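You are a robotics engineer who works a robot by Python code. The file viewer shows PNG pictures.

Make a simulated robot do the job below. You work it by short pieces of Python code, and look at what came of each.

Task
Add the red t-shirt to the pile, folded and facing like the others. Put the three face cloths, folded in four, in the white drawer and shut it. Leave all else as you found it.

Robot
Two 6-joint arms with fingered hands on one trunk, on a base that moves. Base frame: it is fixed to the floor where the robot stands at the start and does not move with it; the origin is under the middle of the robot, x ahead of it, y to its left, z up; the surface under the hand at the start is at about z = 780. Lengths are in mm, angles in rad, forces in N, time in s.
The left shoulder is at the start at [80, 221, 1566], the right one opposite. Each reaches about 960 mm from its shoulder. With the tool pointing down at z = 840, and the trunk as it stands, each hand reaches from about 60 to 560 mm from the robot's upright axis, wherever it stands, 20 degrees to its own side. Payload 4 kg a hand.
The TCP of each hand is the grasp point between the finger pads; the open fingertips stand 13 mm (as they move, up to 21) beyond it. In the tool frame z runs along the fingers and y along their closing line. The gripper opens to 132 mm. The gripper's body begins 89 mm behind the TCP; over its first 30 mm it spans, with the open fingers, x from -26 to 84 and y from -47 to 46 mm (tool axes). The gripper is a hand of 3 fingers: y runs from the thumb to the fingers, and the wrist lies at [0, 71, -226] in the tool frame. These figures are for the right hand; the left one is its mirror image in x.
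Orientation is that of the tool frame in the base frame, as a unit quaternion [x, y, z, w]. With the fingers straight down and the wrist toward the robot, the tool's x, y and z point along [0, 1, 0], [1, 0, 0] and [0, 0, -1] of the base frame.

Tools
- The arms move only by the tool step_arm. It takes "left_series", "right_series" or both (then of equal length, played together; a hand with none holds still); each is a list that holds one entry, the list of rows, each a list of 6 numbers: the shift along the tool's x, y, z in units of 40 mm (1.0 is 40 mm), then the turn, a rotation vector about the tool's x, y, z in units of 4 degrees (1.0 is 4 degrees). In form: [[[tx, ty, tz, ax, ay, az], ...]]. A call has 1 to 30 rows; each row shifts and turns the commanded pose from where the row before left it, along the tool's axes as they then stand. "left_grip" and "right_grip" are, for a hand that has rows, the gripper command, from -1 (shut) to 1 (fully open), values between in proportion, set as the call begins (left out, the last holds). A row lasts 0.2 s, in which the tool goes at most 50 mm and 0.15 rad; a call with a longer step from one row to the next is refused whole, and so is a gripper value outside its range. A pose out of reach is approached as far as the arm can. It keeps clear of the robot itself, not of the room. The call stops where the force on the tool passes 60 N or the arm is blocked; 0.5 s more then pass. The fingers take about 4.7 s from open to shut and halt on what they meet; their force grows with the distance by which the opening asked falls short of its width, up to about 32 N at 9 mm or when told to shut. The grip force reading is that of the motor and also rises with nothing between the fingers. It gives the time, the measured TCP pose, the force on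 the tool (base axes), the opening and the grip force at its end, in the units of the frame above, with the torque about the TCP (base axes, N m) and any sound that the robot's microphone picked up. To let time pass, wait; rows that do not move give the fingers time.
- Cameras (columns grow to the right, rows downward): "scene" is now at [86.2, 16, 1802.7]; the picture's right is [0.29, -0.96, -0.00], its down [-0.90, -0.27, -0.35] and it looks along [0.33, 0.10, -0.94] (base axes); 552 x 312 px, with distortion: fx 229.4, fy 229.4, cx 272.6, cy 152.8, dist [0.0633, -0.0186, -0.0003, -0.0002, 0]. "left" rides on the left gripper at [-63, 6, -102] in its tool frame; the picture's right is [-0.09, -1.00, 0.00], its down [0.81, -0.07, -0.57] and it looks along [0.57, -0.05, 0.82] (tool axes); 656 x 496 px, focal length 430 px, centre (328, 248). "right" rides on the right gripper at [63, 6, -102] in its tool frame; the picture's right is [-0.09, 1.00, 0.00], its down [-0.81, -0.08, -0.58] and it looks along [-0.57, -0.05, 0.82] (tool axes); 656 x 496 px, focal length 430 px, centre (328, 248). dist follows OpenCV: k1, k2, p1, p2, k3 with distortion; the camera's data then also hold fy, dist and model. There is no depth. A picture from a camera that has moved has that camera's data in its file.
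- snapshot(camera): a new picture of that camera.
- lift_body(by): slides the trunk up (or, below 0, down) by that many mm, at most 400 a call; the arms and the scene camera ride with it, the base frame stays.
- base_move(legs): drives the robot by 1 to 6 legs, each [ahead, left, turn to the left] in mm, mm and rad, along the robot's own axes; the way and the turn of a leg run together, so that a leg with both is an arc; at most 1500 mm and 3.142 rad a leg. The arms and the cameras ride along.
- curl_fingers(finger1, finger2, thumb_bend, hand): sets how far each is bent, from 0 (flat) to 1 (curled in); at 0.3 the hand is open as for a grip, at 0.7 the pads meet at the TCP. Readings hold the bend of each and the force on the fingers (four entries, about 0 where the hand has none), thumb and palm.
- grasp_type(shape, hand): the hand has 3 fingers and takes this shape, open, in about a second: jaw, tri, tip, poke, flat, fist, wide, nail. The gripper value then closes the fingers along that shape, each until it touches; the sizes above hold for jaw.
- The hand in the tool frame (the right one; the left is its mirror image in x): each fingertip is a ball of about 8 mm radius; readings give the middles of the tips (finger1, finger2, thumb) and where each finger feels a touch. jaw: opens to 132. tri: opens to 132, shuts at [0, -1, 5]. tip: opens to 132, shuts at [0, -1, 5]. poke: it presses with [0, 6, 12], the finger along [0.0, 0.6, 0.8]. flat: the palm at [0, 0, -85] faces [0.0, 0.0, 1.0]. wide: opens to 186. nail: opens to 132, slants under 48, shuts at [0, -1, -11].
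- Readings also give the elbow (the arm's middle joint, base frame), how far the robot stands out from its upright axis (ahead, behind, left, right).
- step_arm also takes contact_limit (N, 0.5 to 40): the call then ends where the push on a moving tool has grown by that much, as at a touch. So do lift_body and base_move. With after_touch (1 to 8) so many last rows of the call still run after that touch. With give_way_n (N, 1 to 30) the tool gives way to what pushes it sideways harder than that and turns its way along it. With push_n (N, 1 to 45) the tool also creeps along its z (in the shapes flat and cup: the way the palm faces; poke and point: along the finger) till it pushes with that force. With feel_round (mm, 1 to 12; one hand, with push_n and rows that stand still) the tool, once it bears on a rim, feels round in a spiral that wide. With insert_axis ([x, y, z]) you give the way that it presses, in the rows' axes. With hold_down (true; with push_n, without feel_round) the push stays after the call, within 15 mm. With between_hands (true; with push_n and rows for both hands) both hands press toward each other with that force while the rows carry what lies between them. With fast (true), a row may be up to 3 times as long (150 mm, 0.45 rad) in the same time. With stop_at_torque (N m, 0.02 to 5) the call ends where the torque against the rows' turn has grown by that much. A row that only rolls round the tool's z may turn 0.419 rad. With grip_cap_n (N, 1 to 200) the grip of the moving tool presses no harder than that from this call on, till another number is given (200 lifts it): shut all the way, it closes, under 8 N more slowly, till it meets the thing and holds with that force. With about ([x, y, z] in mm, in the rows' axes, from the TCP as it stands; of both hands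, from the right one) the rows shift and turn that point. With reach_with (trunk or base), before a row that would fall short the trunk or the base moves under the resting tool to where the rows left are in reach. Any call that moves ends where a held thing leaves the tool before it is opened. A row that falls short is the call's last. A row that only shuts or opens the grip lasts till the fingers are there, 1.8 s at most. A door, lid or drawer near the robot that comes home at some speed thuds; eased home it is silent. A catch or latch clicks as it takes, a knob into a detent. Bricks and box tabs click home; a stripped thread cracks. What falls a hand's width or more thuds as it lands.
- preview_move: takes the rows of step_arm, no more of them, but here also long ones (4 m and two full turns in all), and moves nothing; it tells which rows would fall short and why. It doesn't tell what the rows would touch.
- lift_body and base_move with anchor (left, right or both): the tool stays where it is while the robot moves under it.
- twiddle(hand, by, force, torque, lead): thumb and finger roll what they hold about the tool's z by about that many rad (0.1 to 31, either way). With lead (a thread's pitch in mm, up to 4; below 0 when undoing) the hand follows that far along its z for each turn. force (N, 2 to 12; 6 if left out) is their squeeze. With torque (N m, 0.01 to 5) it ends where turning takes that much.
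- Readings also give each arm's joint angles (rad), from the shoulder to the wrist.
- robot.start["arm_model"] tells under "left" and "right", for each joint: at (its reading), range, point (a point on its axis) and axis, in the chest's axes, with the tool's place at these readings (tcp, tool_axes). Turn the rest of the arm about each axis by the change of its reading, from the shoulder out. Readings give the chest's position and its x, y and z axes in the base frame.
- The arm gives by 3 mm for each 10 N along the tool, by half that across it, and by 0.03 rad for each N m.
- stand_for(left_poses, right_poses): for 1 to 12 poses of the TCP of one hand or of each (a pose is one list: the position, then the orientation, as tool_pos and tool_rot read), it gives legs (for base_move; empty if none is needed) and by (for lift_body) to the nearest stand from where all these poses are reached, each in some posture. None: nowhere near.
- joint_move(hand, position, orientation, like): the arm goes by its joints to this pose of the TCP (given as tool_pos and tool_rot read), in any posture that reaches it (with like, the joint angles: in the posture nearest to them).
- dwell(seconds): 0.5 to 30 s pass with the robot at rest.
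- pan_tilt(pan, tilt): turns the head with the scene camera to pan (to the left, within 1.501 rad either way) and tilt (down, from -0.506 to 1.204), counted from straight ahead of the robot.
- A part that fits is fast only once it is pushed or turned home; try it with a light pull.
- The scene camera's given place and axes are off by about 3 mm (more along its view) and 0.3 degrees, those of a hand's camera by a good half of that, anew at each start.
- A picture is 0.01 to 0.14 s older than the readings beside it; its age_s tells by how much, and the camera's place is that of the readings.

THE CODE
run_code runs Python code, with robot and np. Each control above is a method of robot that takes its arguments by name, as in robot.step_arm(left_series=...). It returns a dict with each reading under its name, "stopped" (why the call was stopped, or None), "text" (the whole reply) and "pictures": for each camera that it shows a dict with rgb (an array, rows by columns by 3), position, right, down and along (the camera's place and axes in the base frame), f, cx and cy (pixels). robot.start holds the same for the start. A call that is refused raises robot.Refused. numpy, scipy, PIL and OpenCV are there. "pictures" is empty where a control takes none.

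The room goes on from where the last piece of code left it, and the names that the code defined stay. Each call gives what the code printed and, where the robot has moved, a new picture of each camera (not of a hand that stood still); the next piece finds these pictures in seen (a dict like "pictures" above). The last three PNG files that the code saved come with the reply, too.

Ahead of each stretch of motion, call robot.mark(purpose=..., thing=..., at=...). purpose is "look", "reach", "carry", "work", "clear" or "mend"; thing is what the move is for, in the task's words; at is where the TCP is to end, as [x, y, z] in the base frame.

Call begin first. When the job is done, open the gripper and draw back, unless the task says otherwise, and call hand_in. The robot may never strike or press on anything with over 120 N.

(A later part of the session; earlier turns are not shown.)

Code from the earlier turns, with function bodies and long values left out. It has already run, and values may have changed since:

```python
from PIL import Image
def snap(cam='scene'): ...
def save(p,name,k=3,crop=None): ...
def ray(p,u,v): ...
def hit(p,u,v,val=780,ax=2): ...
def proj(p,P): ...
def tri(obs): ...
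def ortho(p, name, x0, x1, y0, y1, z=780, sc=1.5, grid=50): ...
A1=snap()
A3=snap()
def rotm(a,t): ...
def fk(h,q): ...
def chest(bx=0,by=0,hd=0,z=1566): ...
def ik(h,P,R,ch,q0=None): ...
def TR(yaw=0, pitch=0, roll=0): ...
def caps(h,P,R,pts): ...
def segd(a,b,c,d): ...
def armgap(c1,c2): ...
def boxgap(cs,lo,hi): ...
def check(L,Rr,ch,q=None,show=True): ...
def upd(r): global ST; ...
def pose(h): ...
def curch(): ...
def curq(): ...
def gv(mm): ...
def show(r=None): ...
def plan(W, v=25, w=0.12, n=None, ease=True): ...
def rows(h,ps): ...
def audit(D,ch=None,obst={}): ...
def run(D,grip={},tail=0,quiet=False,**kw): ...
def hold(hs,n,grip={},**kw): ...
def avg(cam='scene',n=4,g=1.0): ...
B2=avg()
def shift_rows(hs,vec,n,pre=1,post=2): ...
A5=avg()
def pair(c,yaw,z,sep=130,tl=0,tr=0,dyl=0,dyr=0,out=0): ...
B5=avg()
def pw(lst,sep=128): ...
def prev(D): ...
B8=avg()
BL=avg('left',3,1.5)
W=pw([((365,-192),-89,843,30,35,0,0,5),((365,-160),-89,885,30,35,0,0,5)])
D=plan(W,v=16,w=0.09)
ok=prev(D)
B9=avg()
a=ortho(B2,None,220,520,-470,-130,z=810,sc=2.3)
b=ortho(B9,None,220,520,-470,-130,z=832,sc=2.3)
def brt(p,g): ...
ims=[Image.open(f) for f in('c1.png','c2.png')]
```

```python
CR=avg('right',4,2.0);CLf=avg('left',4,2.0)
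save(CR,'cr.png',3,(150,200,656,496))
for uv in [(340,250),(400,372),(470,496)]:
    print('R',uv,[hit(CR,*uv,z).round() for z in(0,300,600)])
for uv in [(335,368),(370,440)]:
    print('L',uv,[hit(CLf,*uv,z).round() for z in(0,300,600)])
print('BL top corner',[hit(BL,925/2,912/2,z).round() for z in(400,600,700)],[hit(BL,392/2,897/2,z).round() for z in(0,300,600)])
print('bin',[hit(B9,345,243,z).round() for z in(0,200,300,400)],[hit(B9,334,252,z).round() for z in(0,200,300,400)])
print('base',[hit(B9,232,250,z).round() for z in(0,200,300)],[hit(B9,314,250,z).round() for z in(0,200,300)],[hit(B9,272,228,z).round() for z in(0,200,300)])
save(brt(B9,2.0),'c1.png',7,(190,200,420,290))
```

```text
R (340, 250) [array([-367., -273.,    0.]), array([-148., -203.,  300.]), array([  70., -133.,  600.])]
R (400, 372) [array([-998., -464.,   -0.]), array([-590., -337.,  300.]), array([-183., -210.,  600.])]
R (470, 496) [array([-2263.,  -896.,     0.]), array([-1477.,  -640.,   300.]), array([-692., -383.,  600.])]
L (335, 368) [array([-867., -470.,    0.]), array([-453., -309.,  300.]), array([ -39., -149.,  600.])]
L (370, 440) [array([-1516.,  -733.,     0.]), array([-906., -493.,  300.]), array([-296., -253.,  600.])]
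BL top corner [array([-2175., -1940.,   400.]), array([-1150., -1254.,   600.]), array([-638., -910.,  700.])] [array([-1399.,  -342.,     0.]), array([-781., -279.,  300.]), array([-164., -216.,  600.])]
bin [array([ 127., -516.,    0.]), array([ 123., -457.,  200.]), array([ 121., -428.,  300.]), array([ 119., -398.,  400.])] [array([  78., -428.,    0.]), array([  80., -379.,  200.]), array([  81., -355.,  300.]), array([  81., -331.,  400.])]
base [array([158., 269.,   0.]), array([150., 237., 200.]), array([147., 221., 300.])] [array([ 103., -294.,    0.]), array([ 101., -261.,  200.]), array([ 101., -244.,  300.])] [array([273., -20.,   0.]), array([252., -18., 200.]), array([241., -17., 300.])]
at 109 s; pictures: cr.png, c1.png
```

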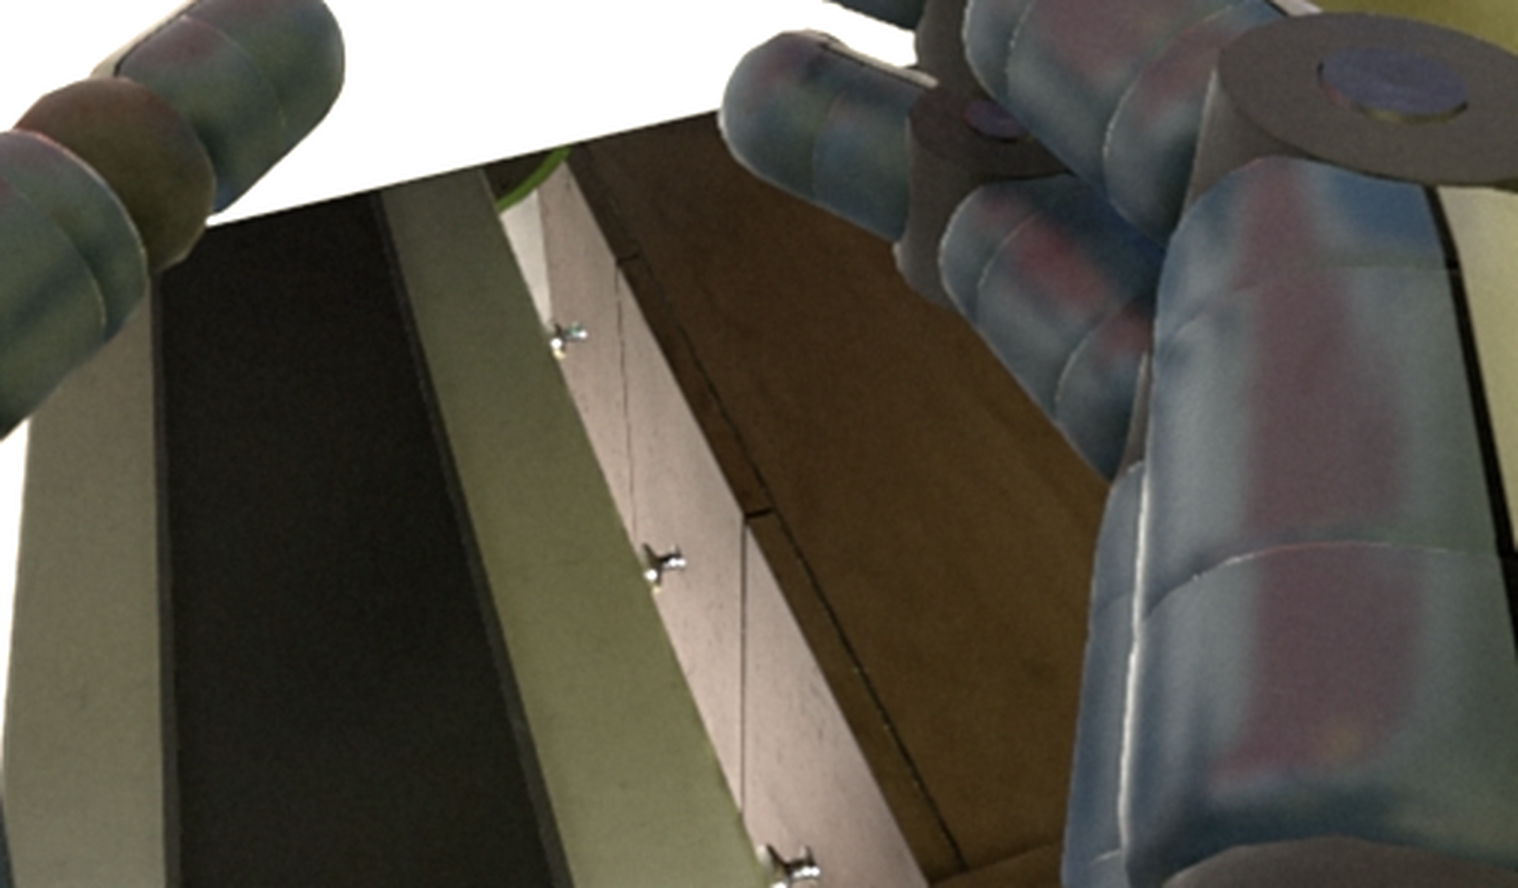

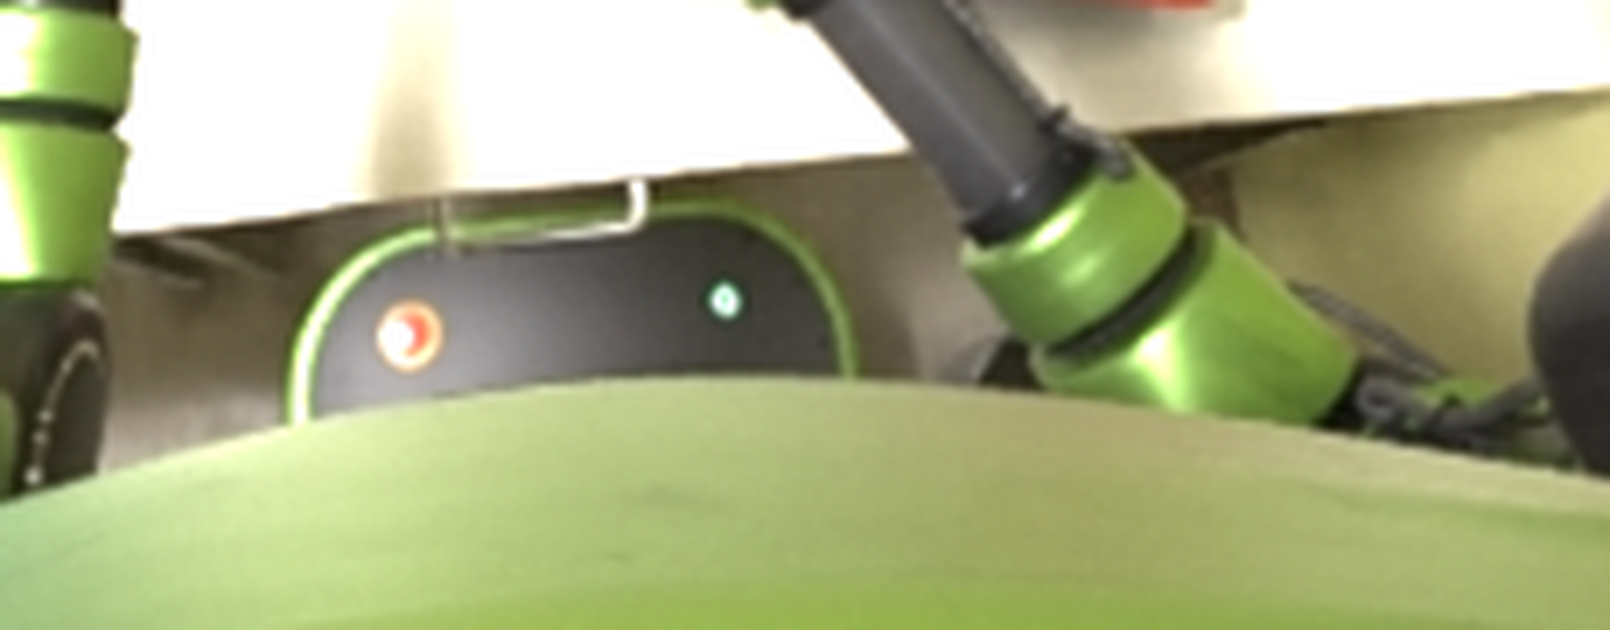

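```python
RAIL=np.array([588.,1328.])
def railpose(y,tilt,back,dz=0,yaw=0):
    R=TR(yaw,tilt) if yaw==0 else rotm(TR(0,tilt)[:,1],np.radians(yaw))@TR(0,tilt)
    P=np.array([RAIL[0],y,RAIL[1]])-R[:,2]*(back+5)+R[:,1]*dz
    return P,R
for nm,ys,hd in(('pink',(165,-25),0),('yel',(-112,-298),0),('yel',(-112,-298),-.25),('teal',(-383,-570),-.45)):
    print(nm,hd)
    ch=chest(0,0,hd,1585);q={'left':np.array([-.2,-.2,2.1,.1,-1.5,0]),'right':np.array([-.2,-.2,2.1,.1,-1.5,0])}
    for tl,b in((70,80),(70,0),(62,0)):
        q=check(railpose(ys[0],tl,b),railpose(ys[1],tl,b),ch,q)
```

```text
pink 0
l [ 508.  165. 1357.] q [-0.25  0.    2.57 -0.16 -2.01  0.15] err 23 mg 0.00 elb [ 118.  211. 1210.] wr [ 328.  158. 1478.] rail 22 tab 373
r [ 508.  -25. 1357.] q [-0.69  0.1   2.44 -0.38 -2.01  0.42] err 19 mg 0.00 elb [ 139. -173. 1216.] wr [ 311.  -31. 1477.] rail 22 tab 375
   gap 18
l [ 583.  165. 1330.] q [-0.18  0.14  2.38 -0.1  -1.99  0.11] err 0 mg 0.01 elb [ 167.  205. 1219.] wr [ 395.  165. 1473.] rail -28 tab 375
r [ 583.  -25. 1330.] q [-0.56  0.24  2.22 -0.29 -1.99  0.37] err 0 mg 0.02 elb [ 188. -154. 1231.] wr [ 395.  -25. 1473.] rail -28 tab 386
   gap 18
l [ 584.  165. 1330.] q [-0.17  0.14  2.35 -0.08 -2.01  0.11] err 24 mg 0.00 elb [ 170.  206. 1220.] wr [ 403.  167. 1470.] rail -28 tab 376
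r [ 584.  -25. 1330.] q [-0.53  0.25  2.2  -0.24 -2.01  0.38] err 23 mg 0.00 elb [ 193. -155. 1232.] wr [ 405.  -30. 1472.] rail -28 tab 387
   gap 18
yel 0
l [ 508. -112. 1357.] q [-0.95  0.33  2.13 -0.5  -2.01  0.63] err 16 mg 0.00 elb [ 171.   94. 1242.] wr [ 314. -107. 1482.] rail 22 tab 398
r [ 508. -298. 1357.] q [ 0.33  0.    2.57  0.21 -2.01 -0.2 ] err 20 mg 0.00 elb [ 118. -234. 1211.] wr [ 323. -303. 1478.] rail 22 tab 373
   gap 14
l [ 583. -112. 1330.] q [-0.81  0.42  1.93 -0.4  -1.95  0.59] err 0 mg 0.06 elb [ 210.   84. 1259.] wr [ 395. -112. 1473.] rail -28 tab 414
r [ 583. -298. 1330.] q [ 0.24  0.14  2.36  0.13 -2.   -0.16] err 0 mg 0.01 elb [ 169. -243. 1220.] wr [ 396. -298. 1473.] rail -28 tab 376
   gap 14
l [ 584. -112. 1330.] q [-0.78  0.46  1.9  -0.32 -2.01  0.59] err 14 mg 0.00 elb [ 223.   79. 1266.] wr [ 411. -109. 1484.] rail -28 tab 421
r [ 584. -298. 1330.] q [ 0.23  0.15  2.34  0.1  -2.01 -0.16] err 24 mg 0.00 elb [ 172. -242. 1221.] wr [ 403. -295. 1470.] rail -28 tab 376
   gap 14
yel -0.25
l [ 508. -112. 1357.] q [-0.78  0.18  2.3  -0.55 -2.01  0.65] err 26 mg 0.00 elb [ 187.  104. 1223.] wr [ 311. -101. 1470.] rail 22 tab 379
r [ 508. -298. 1357.] q [-0.04  0.12  2.45  0.12 -2.01 -0.13] err 11 mg 0.00 elb [ 104. -251. 1218.] wr [ 314. -297. 1486.] rail 22 tab 383
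   gap 14
l [ 583. -112. 1330.] q [-0.61  0.3   2.12 -0.44 -2.01  0.59] err 3 mg 0.00 elb [ 229.   82. 1239.] wr [ 394. -111. 1470.] rail -28 tab 394
r [ 583. -298. 1330.] q [-0.08  0.26  2.2   0.09 -1.94 -0.12] err 0 mg 0.07 elb [ 153. -256. 1233.] wr [ 396. -298. 1473.] rail -28 tab 390
   gap 14
l [ 584. -112. 1330.] q [-0.58  0.3   2.11 -0.36 -2.01  0.6 ] err 26 mg 0.00 elb [ 233.   85. 1239.] wr [ 405. -104. 1469.] rail -28 tab 394
r [ 584. -298. 1330.] q [-0.09  0.3   2.16  0.07 -2.01 -0.12] err 16 mg 0.00 elb [ 167. -257. 1238.] wr [ 408. -297. 1480.] rail -28 tab 394
   gap 14
teal -0.45
l [ 508. -383. 1357.] q [-0.85  0.71  1.51 -0.56 -2.    1.01] err 0 mg 0.01 elb [ 241.  -98. 1325.] wr [ 320. -383. 1501.] rail 22 tab 480
r [ 508. -570. 1357.] q [ 0.32  0.52  1.86  0.39 -1.96 -0.55] err 0 mg 0.04 elb [ 133. -386. 1278.] wr [ 320. -570. 1501.] rail 22 tab 438
   gap 15
l [ 583. -383. 1330.] q [-0.73  0.73  1.37 -0.5  -1.85  0.97] err 0 mg 0.16 elb [ 275.  -93. 1332.] wr [ 395. -383. 1473.] rail -28 tab 487
r [ 583. -570. 1330.] q [ 0.23  0.6   1.62  0.33 -1.79 -0.54] err 0 mg 0.22 elb [ 165. -385. 1297.] wr [ 396. -570. 1473.] rail -28 tab 453
   gap 15
l [ 584. -383. 1330.] q [-0.69  0.79  1.35 -0.37 -1.95  0.97] err 0 mg 0.06 elb [ 289. -102. 1347.] wr [ 418. -383. 1499.] rail -28 tab 502
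r [ 584. -570. 1330.] q [ 0.2   0.67  1.57  0.24 -1.92 -0.53] err 0 mg 0.09 elb [ 186. -393. 1316.] wr [ 418. -570. 1499.] rail -28 tab 471
   gap 15
at 109 s; pictures: none, as the robot has not moved
```

```python
HD=-0.5
ch=chest(0,0,HD,1584);q={'left':np.array([-.2,-.2,2.1,.1,-1.5,0]),'right':np.array([-.2,-.2,2.1,.1,-1.5,0])}
for yw in (12,-12):
    a=railpose(-565,70,0,yaw=yw);print(yw,a[1][:,2])
for tl,b in((76,80),(70,30),(68,0),(78,110)):
    q=check(railpose(-385,tl,b,yaw=-12),railpose(-565,tl,b,yaw=-12),ch,q)
```

```text
12 [ 0.91915808  0.20791169 -0.33454618]
-12 [ 0.91915808 -0.20791169 -0.33454618]
l [ 507. -367. 1348.] q [-0.8   0.5   1.79 -0.56 -1.88  0.82] err 0 mg 0.13 elb [ 234.  -49. 1273.] wr [ 310. -320. 1470.] rail 20 tab 428
r [ 507. -547. 1348.] q [ 0.16  0.38  2.    0.23 -1.77 -0.36] err 0 mg 0.23 elb [ 101. -338. 1250.] wr [ 310. -500. 1470.] rail 20 tab 415
   gap 18
l [ 556. -378. 1340.] q [-0.69  0.58  1.68 -0.42 -1.87  0.8 ] err 0 mg 0.13 elb [ 265.  -65. 1292.] wr [ 373. -331. 1482.] rail -28 tab 447
r [ 556. -558. 1340.] q [ 0.1   0.51  1.8   0.15 -1.8  -0.35] err 0 mg 0.21 elb [ 144. -355. 1277.] wr [ 373. -511. 1482.] rail -28 tab 435
   gap 18
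l [ 583. -384. 1330.] q [-0.64  0.62  1.6  -0.36 -1.84  0.79] err 0 mg 0.17 elb [ 281.  -70. 1301.] wr [ 405. -337. 1478.] rail -28 tab 456
r [ 583. -564. 1330.] q [ 0.07  0.58  1.68  0.11 -1.77 -0.35] err 0 mg 0.24 elb [ 163. -360. 1291.] wr [ 405. -517. 1478.] rail -28 tab 447
   gap 18
l [ 478. -361. 1351.] q [-0.86  0.46  1.84 -0.62 -1.89  0.84] err 0 mg 0.11 elb [ 219.  -41. 1265.] wr [ 277. -314. 1466.] rail 50 tab 420
r [ 478. -541. 1351.] q [ 0.2   0.31  2.1   0.27 -1.78 -0.37] err 0 mg 0.23 elb [  79. -328. 1239.] wr [ 277. -494. 1466.] rail 50 tab 409
   gap 18
at 109 s; pictures: none, as the robot has not moved
```

```python
robot.mark(purpose='reach',thing='teal face cloth',at=[583,-564,1330])
r=upd(robot.lift_body(by=88));
r=upd(robot.base_move(legs=[[0,0,HD]]));show(r)
W={'left':[([440,-270,1130],TR(25,55,0)),railpose(-385,76,85,yaw=-12)],
   'right':[([390,-430,1130],TR(-35,55,0)),railpose(-565,76,85,yaw=-12)]}
D=plan(W,v=35,w=0.12);a=audit(D);ok=prev(D)
if ok and a['gap']>0 and a['rail']>10:
    run(D,{'left':50,'right':50})
```

```text
t 112.7 stopped: None base [1.0, 1.7, -0.501] chest z 1583.2
  l [394.9, -194.1, 987.5] [0.245, 0.954, -0.167, -0.046] F [-0.1, 0.9, 0.6] gap 36.7 gf 0.1 ff [0.1, 0.0, 0.0, 0.0, 0.0, 0.0] tips [[-11.4, 25.9, 5.8], [11.8, 26.1, 4.4], [0.2, -26.4, 4.1]]
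  r [234.5, -198.1, 990.6] [0.96, -0.247, -0.032, 0.126] F [-1.1, 0.3, 0.3] gap 36.5 gf 0.1 ff [0.1, 0.0, 0.0, 0.1, 0.1, 0.1] tips [[12.2, 25.9, 4.5], [-12.3, 26.1, 4.9], [0.3, -26.6, 3.9]]
audit n=24 {'err': 0.0, 'mg': 0.1, 'gap': 2.56, 'rail': 25.24, 'tab': 222.52, 'dq': 0.17} {'left': array([-0.8 ,  0.5 ,  1.8 , -0.56, -1.89,  0.82]), 'right': array([ 0.16,  0.38,  2.01,  0.23, -1.78, -0.36])}
every row is in reach
left fingertips at the last pose, as now bent (base frame): [[512.0, -378.0, 1374.0], [517.0, -355.0, 1373.0], [501.0, -366.0, 1322.0]]
right fingertips at the last pose, as now bent (base frame): [[516.0, -534.0, 1373.0], [512.0, -558.0, 1374.0], [500.0, -546.0, 1323.0]]
t 118.8 stopped: None base [1.0, 1.7, -0.501] chest z 1583.2
  l [503.5, -365.6, 1349.0] [0.599, 0.511, 0.373, 0.491] F [2.6, 3.2, -3.7] gap 50.2 gf 0.0 ff [0.0, 0.0, 0.0, 0.0, 0.0, 0.0] tips [[-12.0, 33.7, 4.5], [11.8, 33.0, 5.6], [-0.8, -34.0, 3.4]]
  r [503.0, -545.4, 1349.1] [0.6, 0.51, 0.376, 0.488] F [-1.8, -0.7, -4.0] gap 50.0 gf 0.0 ff [0.0, 0.1, 0.0, 0.1, 0.1, 0.0] tips [[12.1, 33.1, 4.6], [-12.2, 32.3, 5.3], [0.6, -33.7, 3.7]]
   ["left joints allow a turn about the tool's z of: [0.349, -2.094]", "right joints allow a turn about the tool's z of: [3.491, -2.269]"]
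at 119 s; pictures: scene, right, left
```

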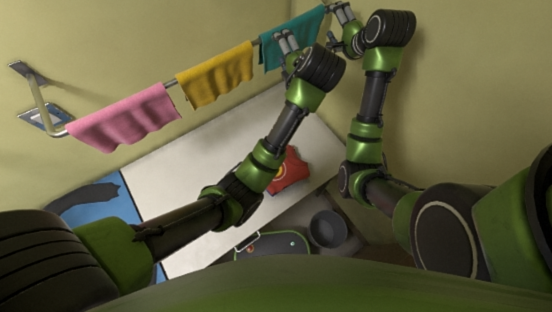

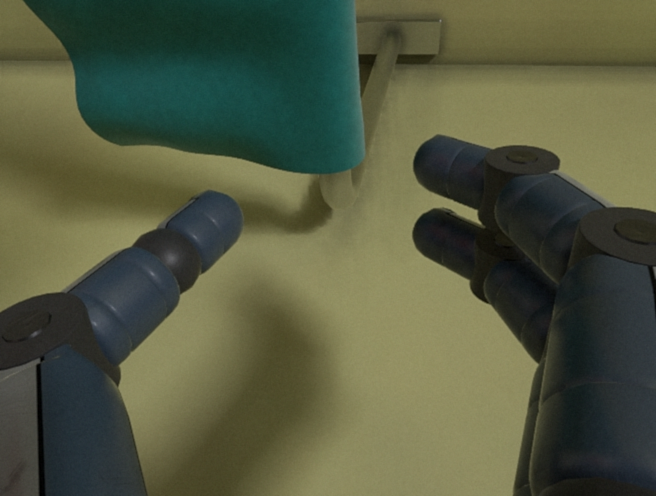

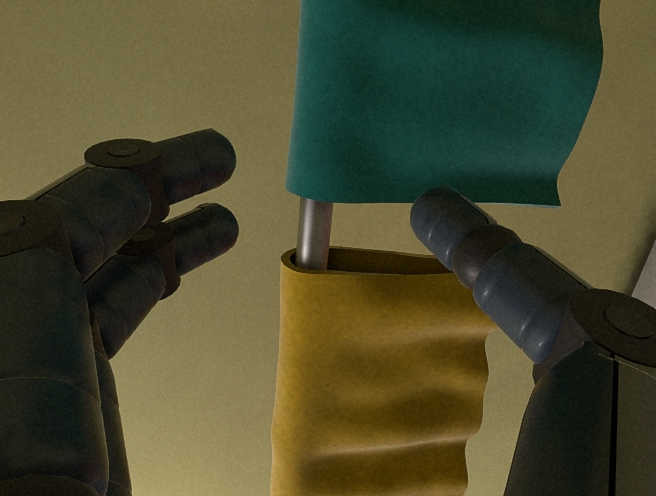

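```python
EL=avg('left',4,1.7);ER=avg('right',4,1.7);ES=avg('scene',4,1.5)
save(EL,'el.png',4,(240,150,600,360));save(ES,'es.png',9,(150,0,330,130));save(ER,'er.png',4,(200,0,480,260))
def plane_xz(p,u,v):
    o,r=ray(p,u,v);return o[[0,2]],r[[0,2]]/np.linalg.norm(r[[0,2]])
def xz(obs):
    A=np.zeros((2,2));b=np.zeros(2)
    for p,u,v in obs:
        o,r=plane_xz(p,u,v);M=np.eye(2)-np.outer(r,r);A+=M;b+=M@o
    X=np.linalg.solve(A,b);return X.round(1),[round(float(np.cross(X-plane_xz(*o)[0],plane_xz(*o)[1])),1) for o in obs]
print(xz([(EL,314,235),(B9,150+1045/4.4,118/4.4),(A3,160+1012/4.4,10+128/4.4),(ER,336,185)]))
for nm,p in (('EL',EL),('ER',ER),('ES',ES)): print(nm,proj(p,[[588,y,1328] for y in(-70,-323,-357,-596)]).round(1).tolist())
```

```text
(array([ 580.8, 1330.5]), [0.6, 0.3, -0.3, -0.7])
EL [[286.9, 559.6], [315.6, 241.7], [321.6, 175.2], [-10000.0, -10000.0]]
ER [[-10000.0, -10000.0], [-10000.0, -10000.0], [-10000.0, -10000.0], [335.7, 176.3]]
ES [[171.1, 81.3], [250.7, 43.1], [260.4, 38.4], [323.1, 6.9]]
at 119 s; pictures: el.png, es.png, er.png
```

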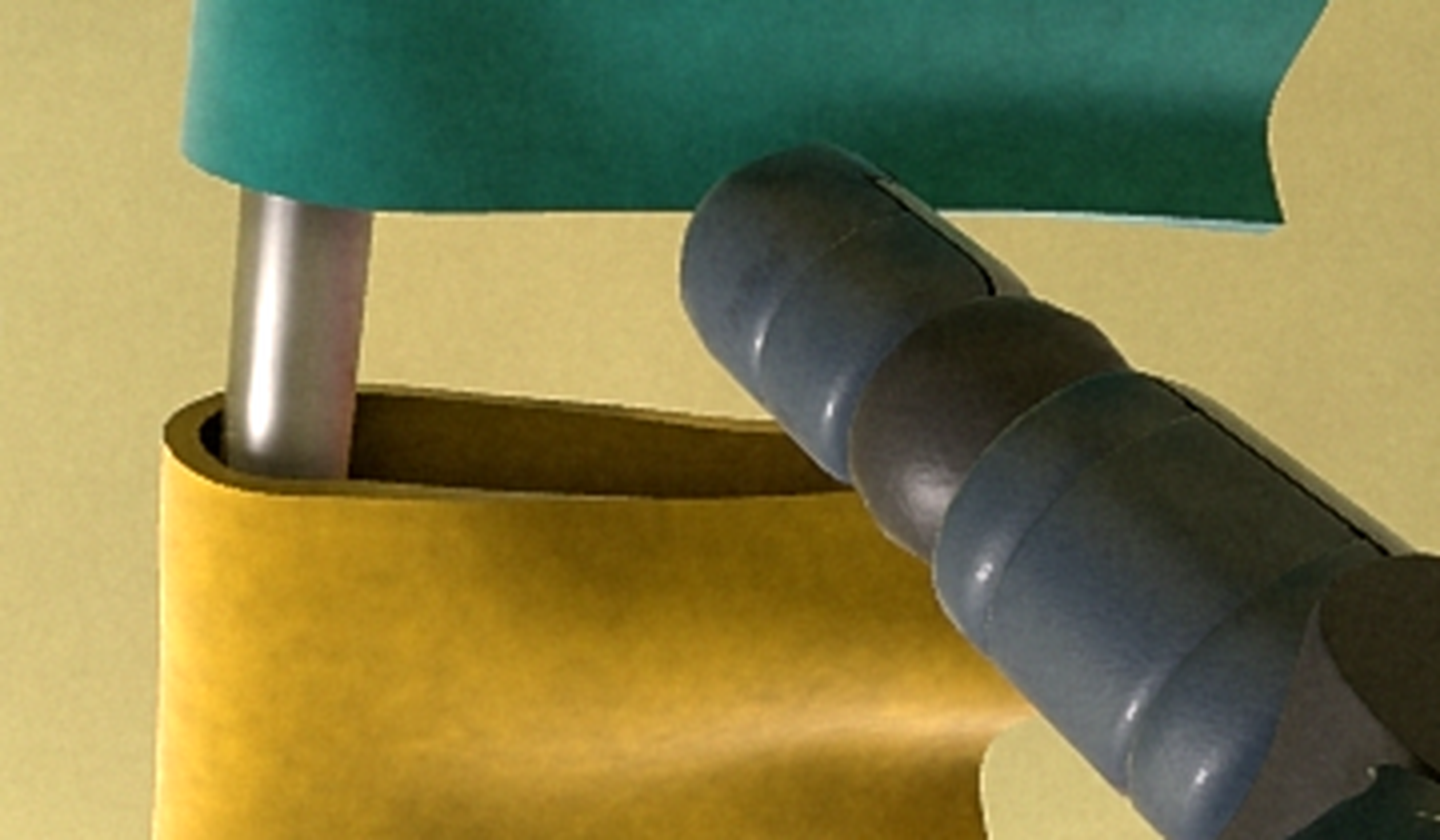

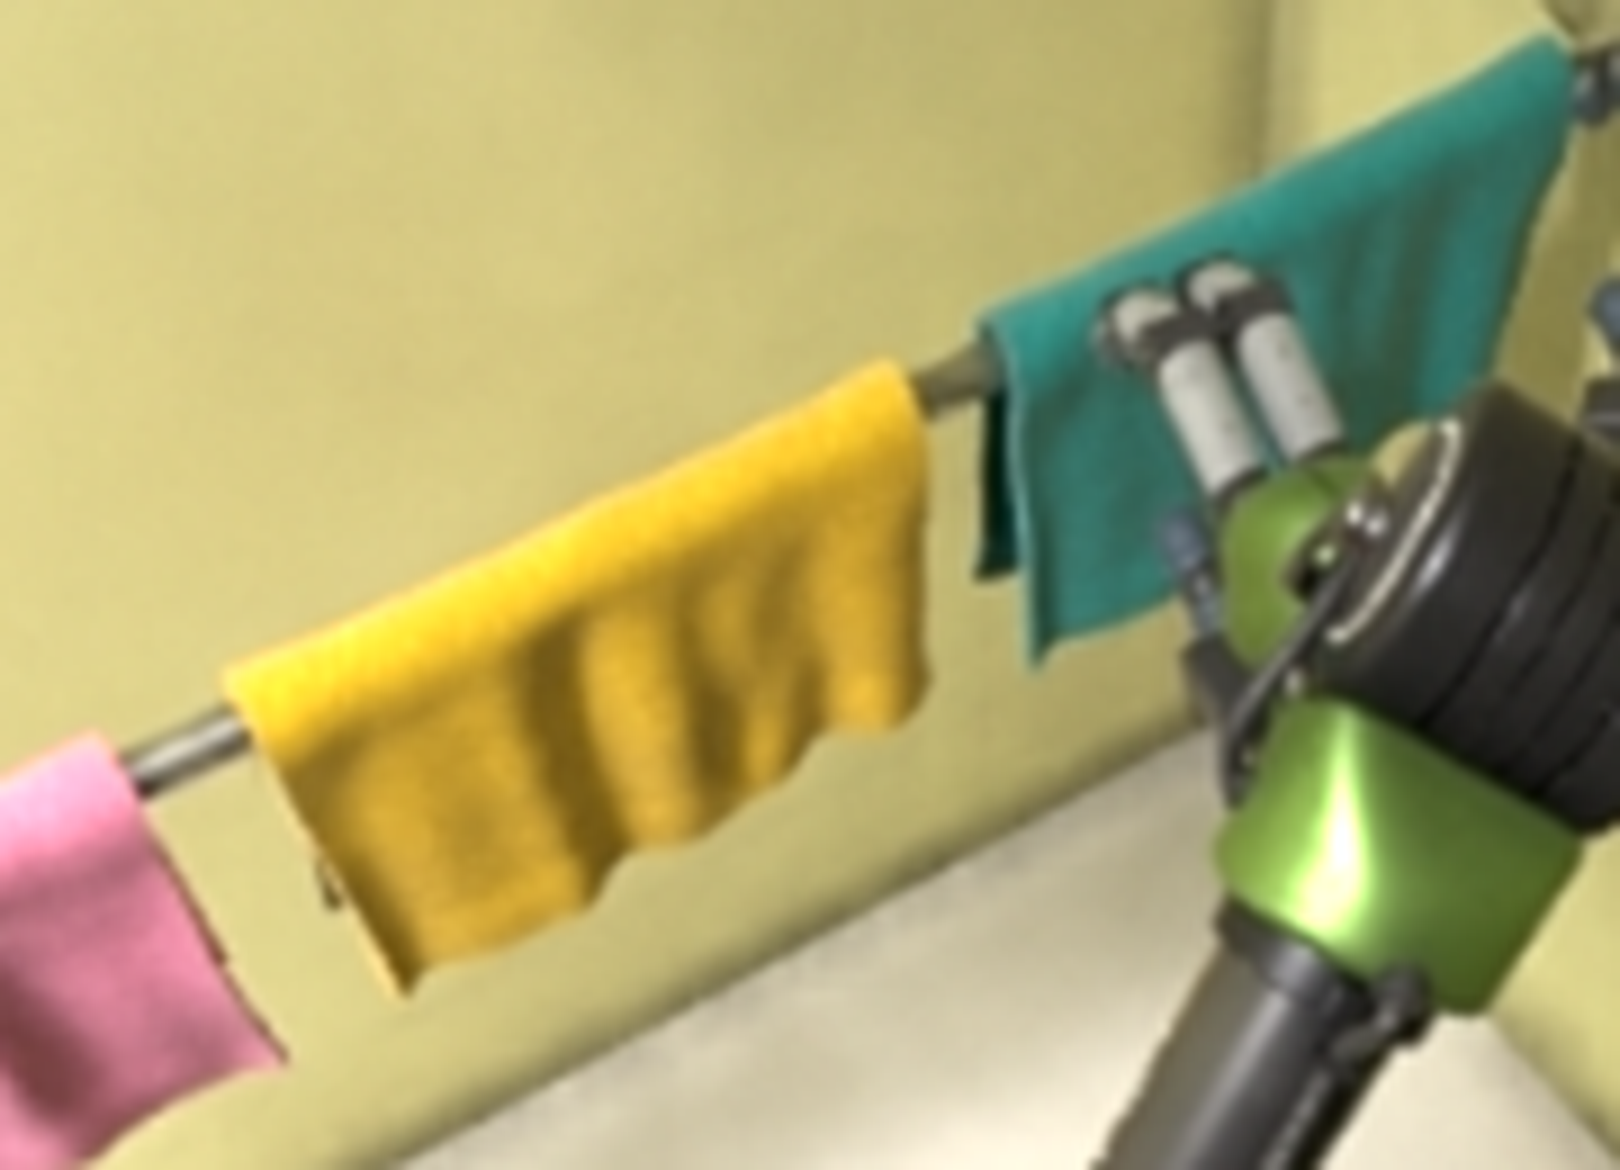

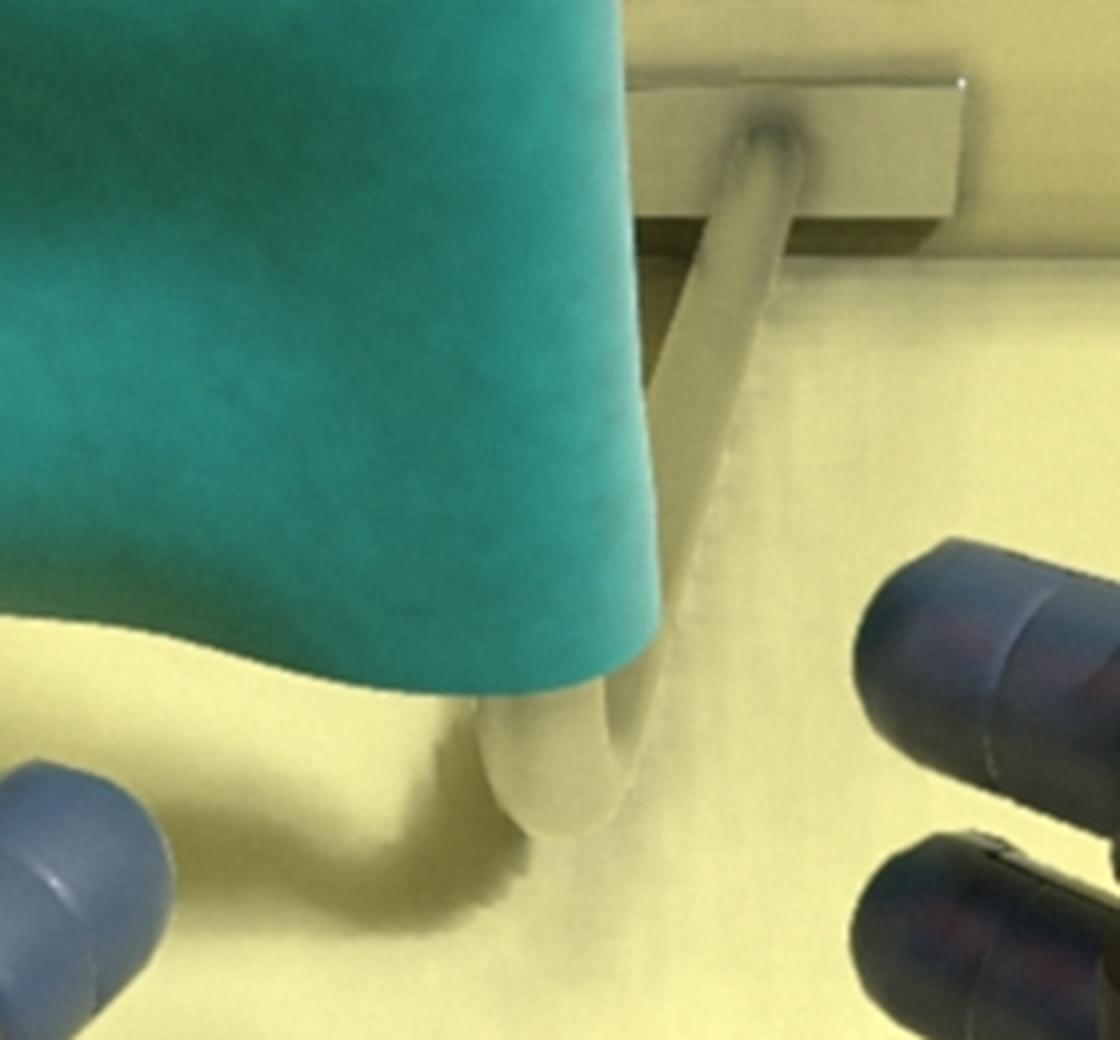

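```python
print(xz([(EL,314,235),(ES,150+955/9,378/9),(ES,150+190/9,750/9),(ER,336,185)]))
print('teal front',tri([(EL,560.5,206.5),(ES,150+1036/9,668/9),(A5,378/7,50+906/7)]))
print('teal back',tri([(ES,150+978/9,578/9),(A5,222/7,50+860/7),(B9,150+982/4.4,246/4.4)]))
print('teal L edge',hit(EL,316,200,569,0),'yel R edge',hit(EL,310,272,569,0),'teal R',hit(ER,325,173,569,0))
print('yel front',tri([(ES,150+405/9,997/9),(B9,150+587/4.4,341/4.4),(A1,750/3,594/3)]), 'on y=-87',hit(ES,150+405/9,997/9,565,0))
print('yel back',hit(ES,150+333/9,908/9,593,0),hit(B9,150+580/4.4,281/4.4,593,0))
print('pink front',hit(ES,150+287/9,1062/9,565,0),'back',hit(ES,150+230/9,963/9,593,0))
print('yel edges',hit(ES,150+235/9,715/9,1330),hit(ES,150+912/9,395/9,1330),'pink R',hit(ES,150+128/9,775/9,1330))
```

```text
(array([ 579.5, 1330.8]), [0.6, 0.4, -0.4, -0.6])
teal front (array([ 564.40016162, -350.11468388, 1205.62042096]), [np.float64(1.63223360918176), np.float64(2.8978658991248327), np.float64(2.9296851114285194)])
teal back (array([ 592.04946751, -345.71099104, 1230.05299646]), [np.float64(1.1268029362661574), np.float64(3.0623600692688155), np.float64(1.9438043088045591)])
teal L edge [ 569.         -350.78200776 1334.84411744] yel R edge [ 569.         -315.84726371 1334.71454167] teal R [ 569.         -579.52902659 1328.62140724]
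yel front (array([ 580.36077718,  -87.62601675, 1186.88763188]), [np.float64(0.7449687791729258), np.float64(0.623907210803379), np.float64(1.0398476978885687)]) on y=-87 [ 565.          -86.16944335 1205.39377026]
yel back [ 593.          -81.2510401  1228.85291008] [ 593.          -82.01924075 1228.99496878]
pink front [ 565.          -40.39454849 1203.47492535] back [ 593.          -42.39314962 1227.31770123]
yel edges [ 584.48502264  -83.65681098 1330.        ] [ 582.47668403 -321.72837736 1330.        ] pink R [ 581.13842509  -48.23964553 1330.        ]
at 119 s; pictures: none, as the robot has not moved
```

```python
RAIL=np.array([580.,1330.5])
ys=(-377,-556)
W={h:[railpose(y,70,35,yaw=-12),railpose(y,67,-2,yaw=-12)] for h,y in zip(('left','right'),ys)}
D=plan(W,v=11,w=0.06);a=audit(D);ok=prev(D)
assert ok
run(D,{'left':41,'right':41})
```

```text
audit n=10 {'err': 0.0, 'mg': 0.09, 'gap': 16.83, 'rail': -28.0, 'tab': 414.55, 'dq': 0.04} {'left': array([-0.63,  0.6 ,  1.65, -0.35, -1.88,  0.79]), 'right': array([ 0.06,  0.57,  1.72,  0.1 , -1.81, -0.34])}
every row is in reach
left fingertips at the last pose, as now bent (base frame): [[592.0, -389.0, 1362.0], [597.0, -366.0, 1360.0], [568.0, -377.0, 1299.0]]
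right fingertips at the last pose, as now bent (base frame): [[597.0, -544.0, 1360.0], [593.0, -568.0, 1362.0], [568.0, -556.0, 1300.0]]
t 121.3 stopped: None base [1.0, 1.7, -0.501] chest z 1583.2
  l [577.4, -376.4, 1332.3] [0.627, 0.544, 0.33, 0.45] F [2.1, 2.5, -2.8] gap 41.0 gf 0.1 ff [0.1, 0.0, 0.0, 0.0, 0.0, 0.0] tips [[-12.1, 28.2, 5.0], [12.2, 28.4, 4.4], [-0.4, -28.4, 3.7]]
  r [577.7, -555.4, 1332.5] [0.625, 0.544, 0.328, 0.453] F [-1.8, -0.3, -2.9] gap 41.0 gf 0.1 ff [0.1, 0.1, 0.1, 0.0, 0.0, 0.1] tips [[11.7, 27.8, 5.3], [-12.4, 28.0, 4.0], [-0.5, -29.1, 3.6]]
   ["left joints allow a turn about the tool's z of: [0.524, -2.094]", "right joints allow a turn about the tool's z of: [3.316, -2.443]"]
at 121 s; pictures: scene, right, left
```

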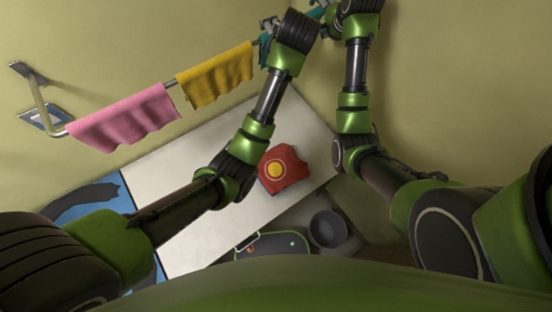

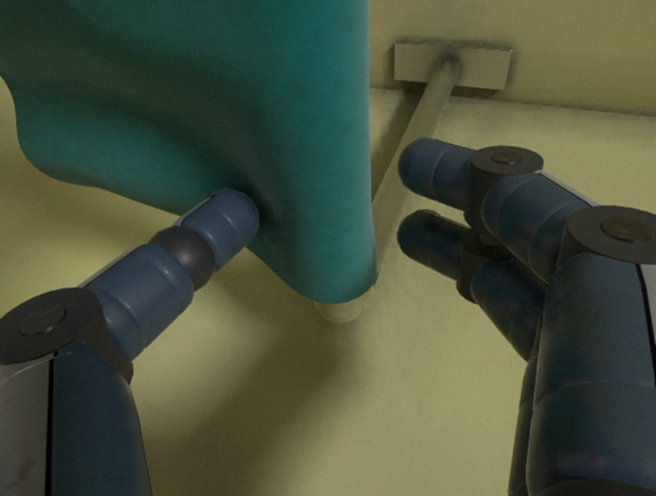

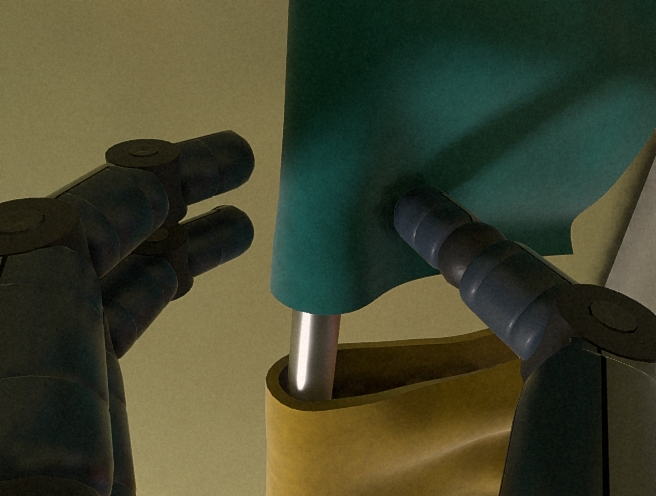

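```python
print(xz([(EL,314,235),(seen['left'],315,325),(ES,150+955/9,378/9)]))
hold(['left','right'],6,{'left':0,'right':0},grip_cap_n=10)
```

```text
(array([ 579.2, 1331.9]), [-0.3, 0.5, -0.2])
t 125.0 stopped: None base [1.0, 1.7, -0.501] chest z 1583.2
  l [577.4, -376.3, 1333.1] [0.626, 0.543, 0.33, 0.451] F [2.3, 2.1, -0.4] gap 17.3 gf 10.6 ff [0.0, 0.0, 0.0, 0.1, 0.0, 0.0] tips [[-11.8, 15.9, 6.3], [11.9, 16.9, 5.7], [-0.1, -20.0, 3.7]]
  r [577.9, -555.2, 1333.1] [0.624, 0.544, 0.329, 0.454] F [-1.1, -1.2, -0.2] gap 14.4 gf 9.7 ff [0.0, 0.0, 0.0, 0.0, 0.1, 0.0] tips [[11.2, 16.0, 5.5], [-13.2, 16.4, 6.4], [0.5, -18.6, 5.1]]
   ["left joints allow a turn about the tool's z of: [0.524, -2.094]", "right joints allow a turn about the tool's z of: [3.316, -2.443]"]
at 125 s; pictures: scene, right, left
```

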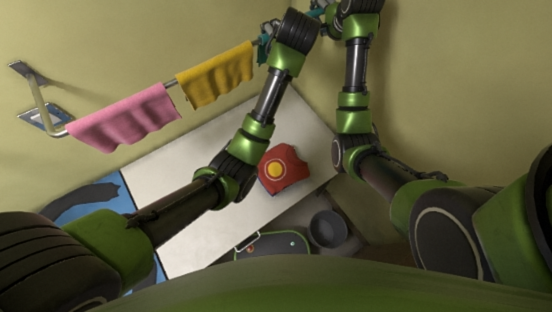

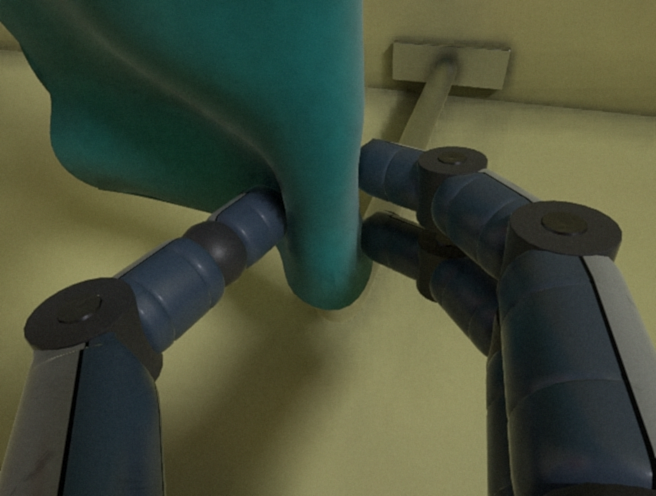

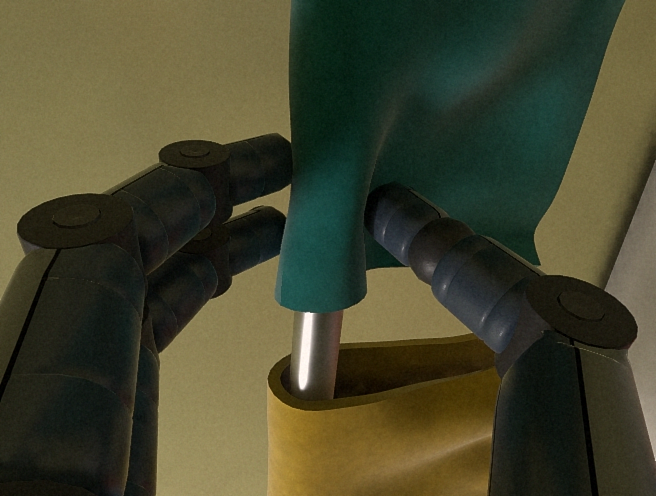

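```python
robot.mark(purpose='work',thing='teal face cloth: pinch it off the rail',at=[549,-549,1345])
def pull_rows(hs,steps):
    D={}
    for h in hs:
        p,R=pose(h);D[h]=[(p-R[:,2]*s,R) for s in np.cumsum(steps)]
    return D
run(pull_rows(['left','right'],[2,2,2]+[1.3]*16+[2,2,2]),{'left':0,'right':0},grip_cap_n=10,contact_limit=30)
```

```text
t 129.9 stopped: None base [1.0, 1.7, -0.501] chest z 1583.2
  l [548.0, -369.6, 1344.9] [0.626, 0.544, 0.331, 0.45] F [2.8, 2.9, -3.4] gap 8.6 gf 9.9 ff [0.1, 0.0, 0.0, 0.0, 0.0, 0.0] tips [[-12.5, 8.7, 4.5], [11.8, 8.6, 4.0], [0.2, -10.6, 2.0]]
  r [548.3, -548.4, 1344.3] [0.626, 0.545, 0.326, 0.452] F [-1.1, -0.9, -2.5] gap 10.4 gf 10.3 ff [0.1, 0.1, 0.0, 0.0, 0.0, 0.0] tips [[11.6, 9.0, 3.6], [-12.3, 9.5, 4.2], [-0.4, -10.6, 1.9]]
   ["left joints allow a turn about the tool's z of: [0.175, -2.094]", "right joints allow a turn about the tool's z of: [3.316, -2.443]"]
at 130 s; pictures: scene, right, left
```

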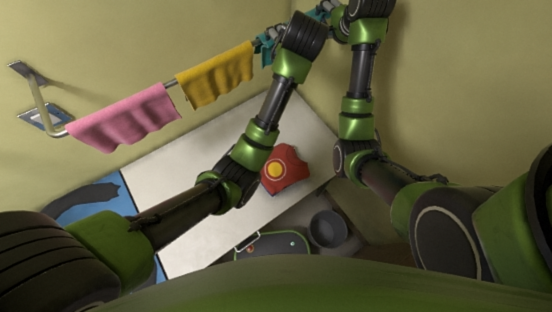

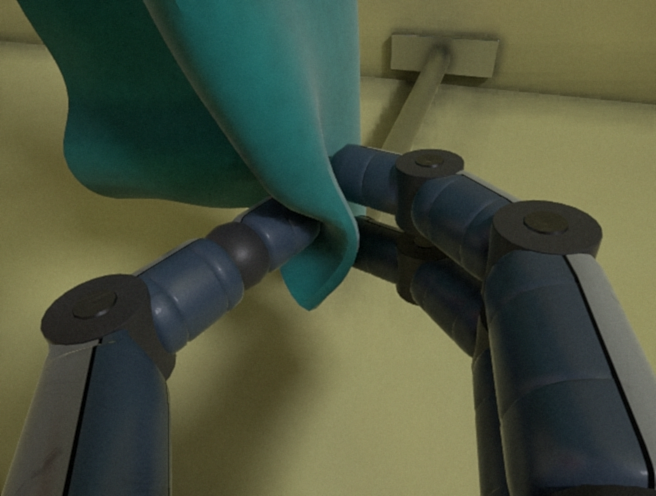

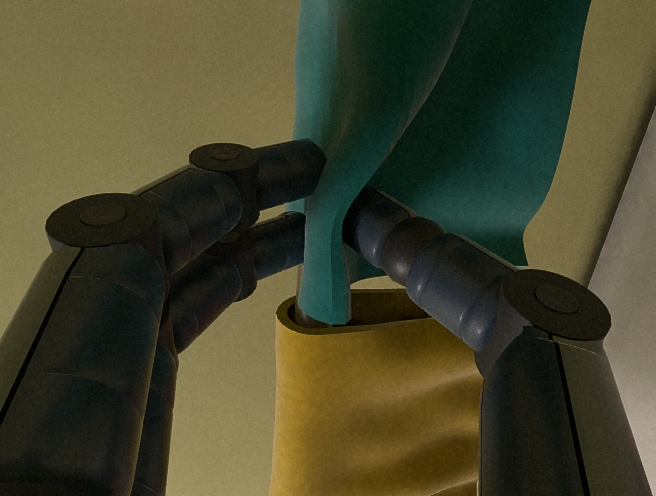

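```python
def hp(x,yc,z,tilt,sep=180,yw=(-12,-12),az=0):
    o={}
    for h,s,w in(('left',1,yw[0]),('right',-1,yw[1])):
        A=rotm([0,0,1],np.radians(az))
        R=A@rotm(TR(0,tilt)[:,1],np.radians(w))@TR(0,tilt)
        o[h]=(np.array([x,yc,z],float)+A@[0,s*sep/2,0],R)
    return o
def hw(lst,**k):
    W={'left':[],'right':[]}
    for a in lst:
        o=hp(*a,**k)
        for h in W:W[h].append(o[h])
    return W
for xf in (340,475):
    W=hw([(500,-458,1352,72),(445,-452,1335,76),(430,-330,1150,60),(xf-8,-120,960,42),(xf-8,-44,915,38)])
    D=plan(W,v=30,w=0.1);a=audit(D);ok=prev(D)
    ch=curch();q=curq()
    for p in hw([(xf-8,-44,915,38),(xf-110,-44,803,33)]).items():pass
    Wx=hw([(xf-8,-44,915,38),(xf-110,-44,803,33)])
    for i in range(2): q=check(Wx['left'][i],Wx['right'][i],ch,q)
```

```text
audit n=26 {'err': 0.0, 'mg': 0.05, 'gap': 16.46, 'rail': -9.33, 'tab': 139.25, 'dq': 0.16} {'left': array([-0.18, -0.71,  1.97,  0.17, -1.19,  0.49]), 'right': array([-0.97, -0.14,  1.6 , -0.12, -1.58,  0.61])}
every row is in reach
left fingertips at the last pose, as now bent (base frame): [[339.0, 34.0, 919.0], [343.0, 57.0, 916.0], [325.0, 46.0, 908.0]]
right fingertips at the last pose, as now bent (base frame): [[343.0, -123.0, 916.0], [340.0, -146.0, 920.0], [325.0, -134.0, 907.0]]
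l [332.  46. 915.] q [-0.18 -0.71  1.97  0.17 -1.19  0.49] err 0 mg 0.44 elb [   8.  290. 1275.] wr [ 252.   93. 1132.] rail 261 tab 139
r [ 332. -134.  915.] q [-0.97 -0.14  1.6  -0.12 -1.58  0.61] err 0 mg 0.43 elb [ -48. -240. 1206.] wr [ 252.  -87. 1132.] rail 261 tab 139
   gap 18
l [230.  46. 803.] q [-1.2  -0.64  1.57  0.16 -0.77  1.47] err 0 mg 0.52 elb [ 202.  344. 1260.] wr [ 169.   93. 1027.] rail 302 tab 30
r [ 230. -134.  803.] q [-1.12 -0.21  1.33 -0.06 -1.33  0.76] err 0 mg 0.68 elb [ -69. -257. 1208.] wr [ 169.  -87. 1027.] rail 373 tab 30
   gap 18
audit n=26 {'err': 0.0, 'mg': 0.05, 'gap': 16.46, 'rail': -9.54, 'tab': 139.25, 'dq': 0.11} {'left': array([ 0.22, -0.41,  1.82,  0.17, -1.41,  0.12]), 'right': array([-0.84,  0.21,  1.2 , -0.14, -1.51,  0.48])}
every row is in reach
left fingertips at the last pose, as now bent (base frame): [[474.0, 33.0, 918.0], [478.0, 57.0, 915.0], [460.0, 45.0, 907.0]]
right fingertips at the last pose, as now bent (base frame): [[478.0, -123.0, 916.0], [475.0, -146.0, 920.0], [460.0, -134.0, 907.0]]
l [467.  46. 915.] q [ 0.22 -0.41  1.82  0.17 -1.41  0.12] err 0 mg 0.59 elb [  68.  185. 1224.] wr [ 387.   93. 1132.] rail 131 tab 139
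r [ 467. -134.  915.] q [-0.84  0.21  1.2  -0.14 -1.51  0.48] err 0 mg 0.50 elb [  74. -196. 1224.] wr [ 387.  -87. 1132.] rail 131 tab 139
   gap 18
l [365.  46. 803.] q [ 0.06 -0.47  1.51  0.23 -1.1   0.21] err 0 mg 0.68 elb [  55.  212. 1232.] wr [ 304.   93. 1027.] rail 255 tab 30
r [ 365. -134.  803.] q [-0.91  0.12  0.98 -0.1  -1.29  0.57] err 0 mg 0.72 elb [  40. -201. 1215.] wr [ 304.  -87. 1027.] rail 255 tab 30
   gap 18
at 130 s; pictures: scene
```

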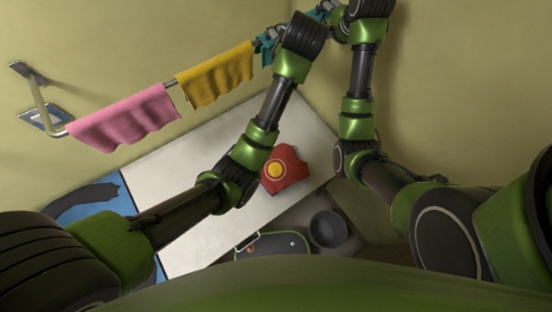

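```python
robot.mark(purpose='carry',thing='teal face cloth to the table',at=[467,-90,915])
W=hw([(500,-458,1352,72),(447,-452,1335,76),(440,-300,1180,62),(462,-70,1025,46),(467,0,925,38)])
D=plan(W,v=28,w=0.1);a=audit(D);ok=prev(D)
assert ok
run(D,{'left':0,'right':0},grip_cap_n=22)
F1=avg('scene',3,1.2);save(F1,'f1.png',7,(120,100,340,270))
```

```text
audit n=28 {'err': 0.0, 'mg': 0.05, 'gap': 16.45, 'rail': -10.03, 'tab': 149.25, 'dq': 0.12} {'left': array([ 0.42, -0.43,  1.87,  0.17, -1.47, -0.07]), 'right': array([-0.93,  0.25,  1.17, -0.13, -1.53,  0.57])}
left hand would fall short: row 27, 28 (row 27: the arm would meet the robot's body; short by 21.0 mm and 0.017 rad; another posture of the arm reaches the last pose; with reach_with the robot looks for a place from which the rows are in reach)
left fingertips at the last pose, as now bent (base frame): [[474.0, 77.0, 928.0], [478.0, 100.0, 924.0], [460.0, 89.0, 916.0]]
right fingertips at the last pose, as now bent (base frame): [[478.0, -79.0, 925.0], [475.0, -103.0, 929.0], [460.0, -91.0, 917.0]]
Traceback (most recent call last):
  File "code45", line 5, in <module>
    assert ok
           ^^
AssertionError
at 130 s; pictures: scene
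```

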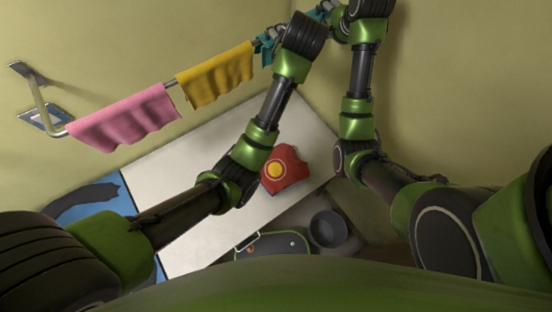

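```python
L1=[(500,-458,1352,72),(447,-452,1335,76),(440,-300,1180,62),(462,-90,1025,46),(467,-46,925,38)]
ok2=prev(plan(hw(L1+[(465,-46,885,36),(365,-46,803,33)]),v=45,w=0.14))
D=plan(hw(L1),v=28,w=0.1);ok=prev(D)
assert ok and ok2
run(D,{'left':0,'right':0},grip_cap_n=22)
F1=avg('scene',3,1.2);save(F1,'f1.png',7,(120,100,340,270))
```

```text
every row is in reach
left fingertips at the last pose, as now bent (base frame): [[372.0, 31.0, 806.0], [375.0, 55.0, 802.0], [357.0, 44.0, 796.0]]
right fingertips at the last pose, as now bent (base frame): [[377.0, -125.0, 803.0], [374.0, -149.0, 807.0], [357.0, -136.0, 796.0]]
every row is in reach
left fingertips at the last pose, as now bent (base frame): [[474.0, 31.0, 928.0], [478.0, 54.0, 924.0], [460.0, 43.0, 916.0]]
right fingertips at the last pose, as now bent (base frame): [[478.0, -126.0, 926.0], [475.0, -149.0, 929.0], [460.0, -137.0, 917.0]]
t 136.7 stopped: None base [1.0, 1.7, -0.501] chest z 1583.2
  l [467.0, 43.0, 924.0] [0.69, 0.641, 0.155, 0.298] F [1.1, 1.7, -1.6] gap 8.3 gf 22.1 ff [0.0, 0.0, 0.0, 0.0, 0.1, 0.0] tips [[-11.8, 6.3, 4.5], [12.0, 5.8, 4.1], [-0.2, -9.8, 1.8]]
  r [468.0, -136.0, 925.0] [0.688, 0.642, 0.161, 0.299] F [-0.8, 0.4, -1.1] gap 9.5 gf 22.2 ff [0.0, 0.1, 0.1, 0.0, 0.1, 0.1] tips [[12.6, 7.4, 4.3], [-12.0, 7.8, 3.8], [0.1, -10.3, 2.4]]
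   ["left joints allow a turn about the tool's z of: [3.142, -0.698]", "right joints allow a turn about the tool's z of: [2.269, -3.665]"]
at 137 s; pictures: scene, right, left, f1.png
```

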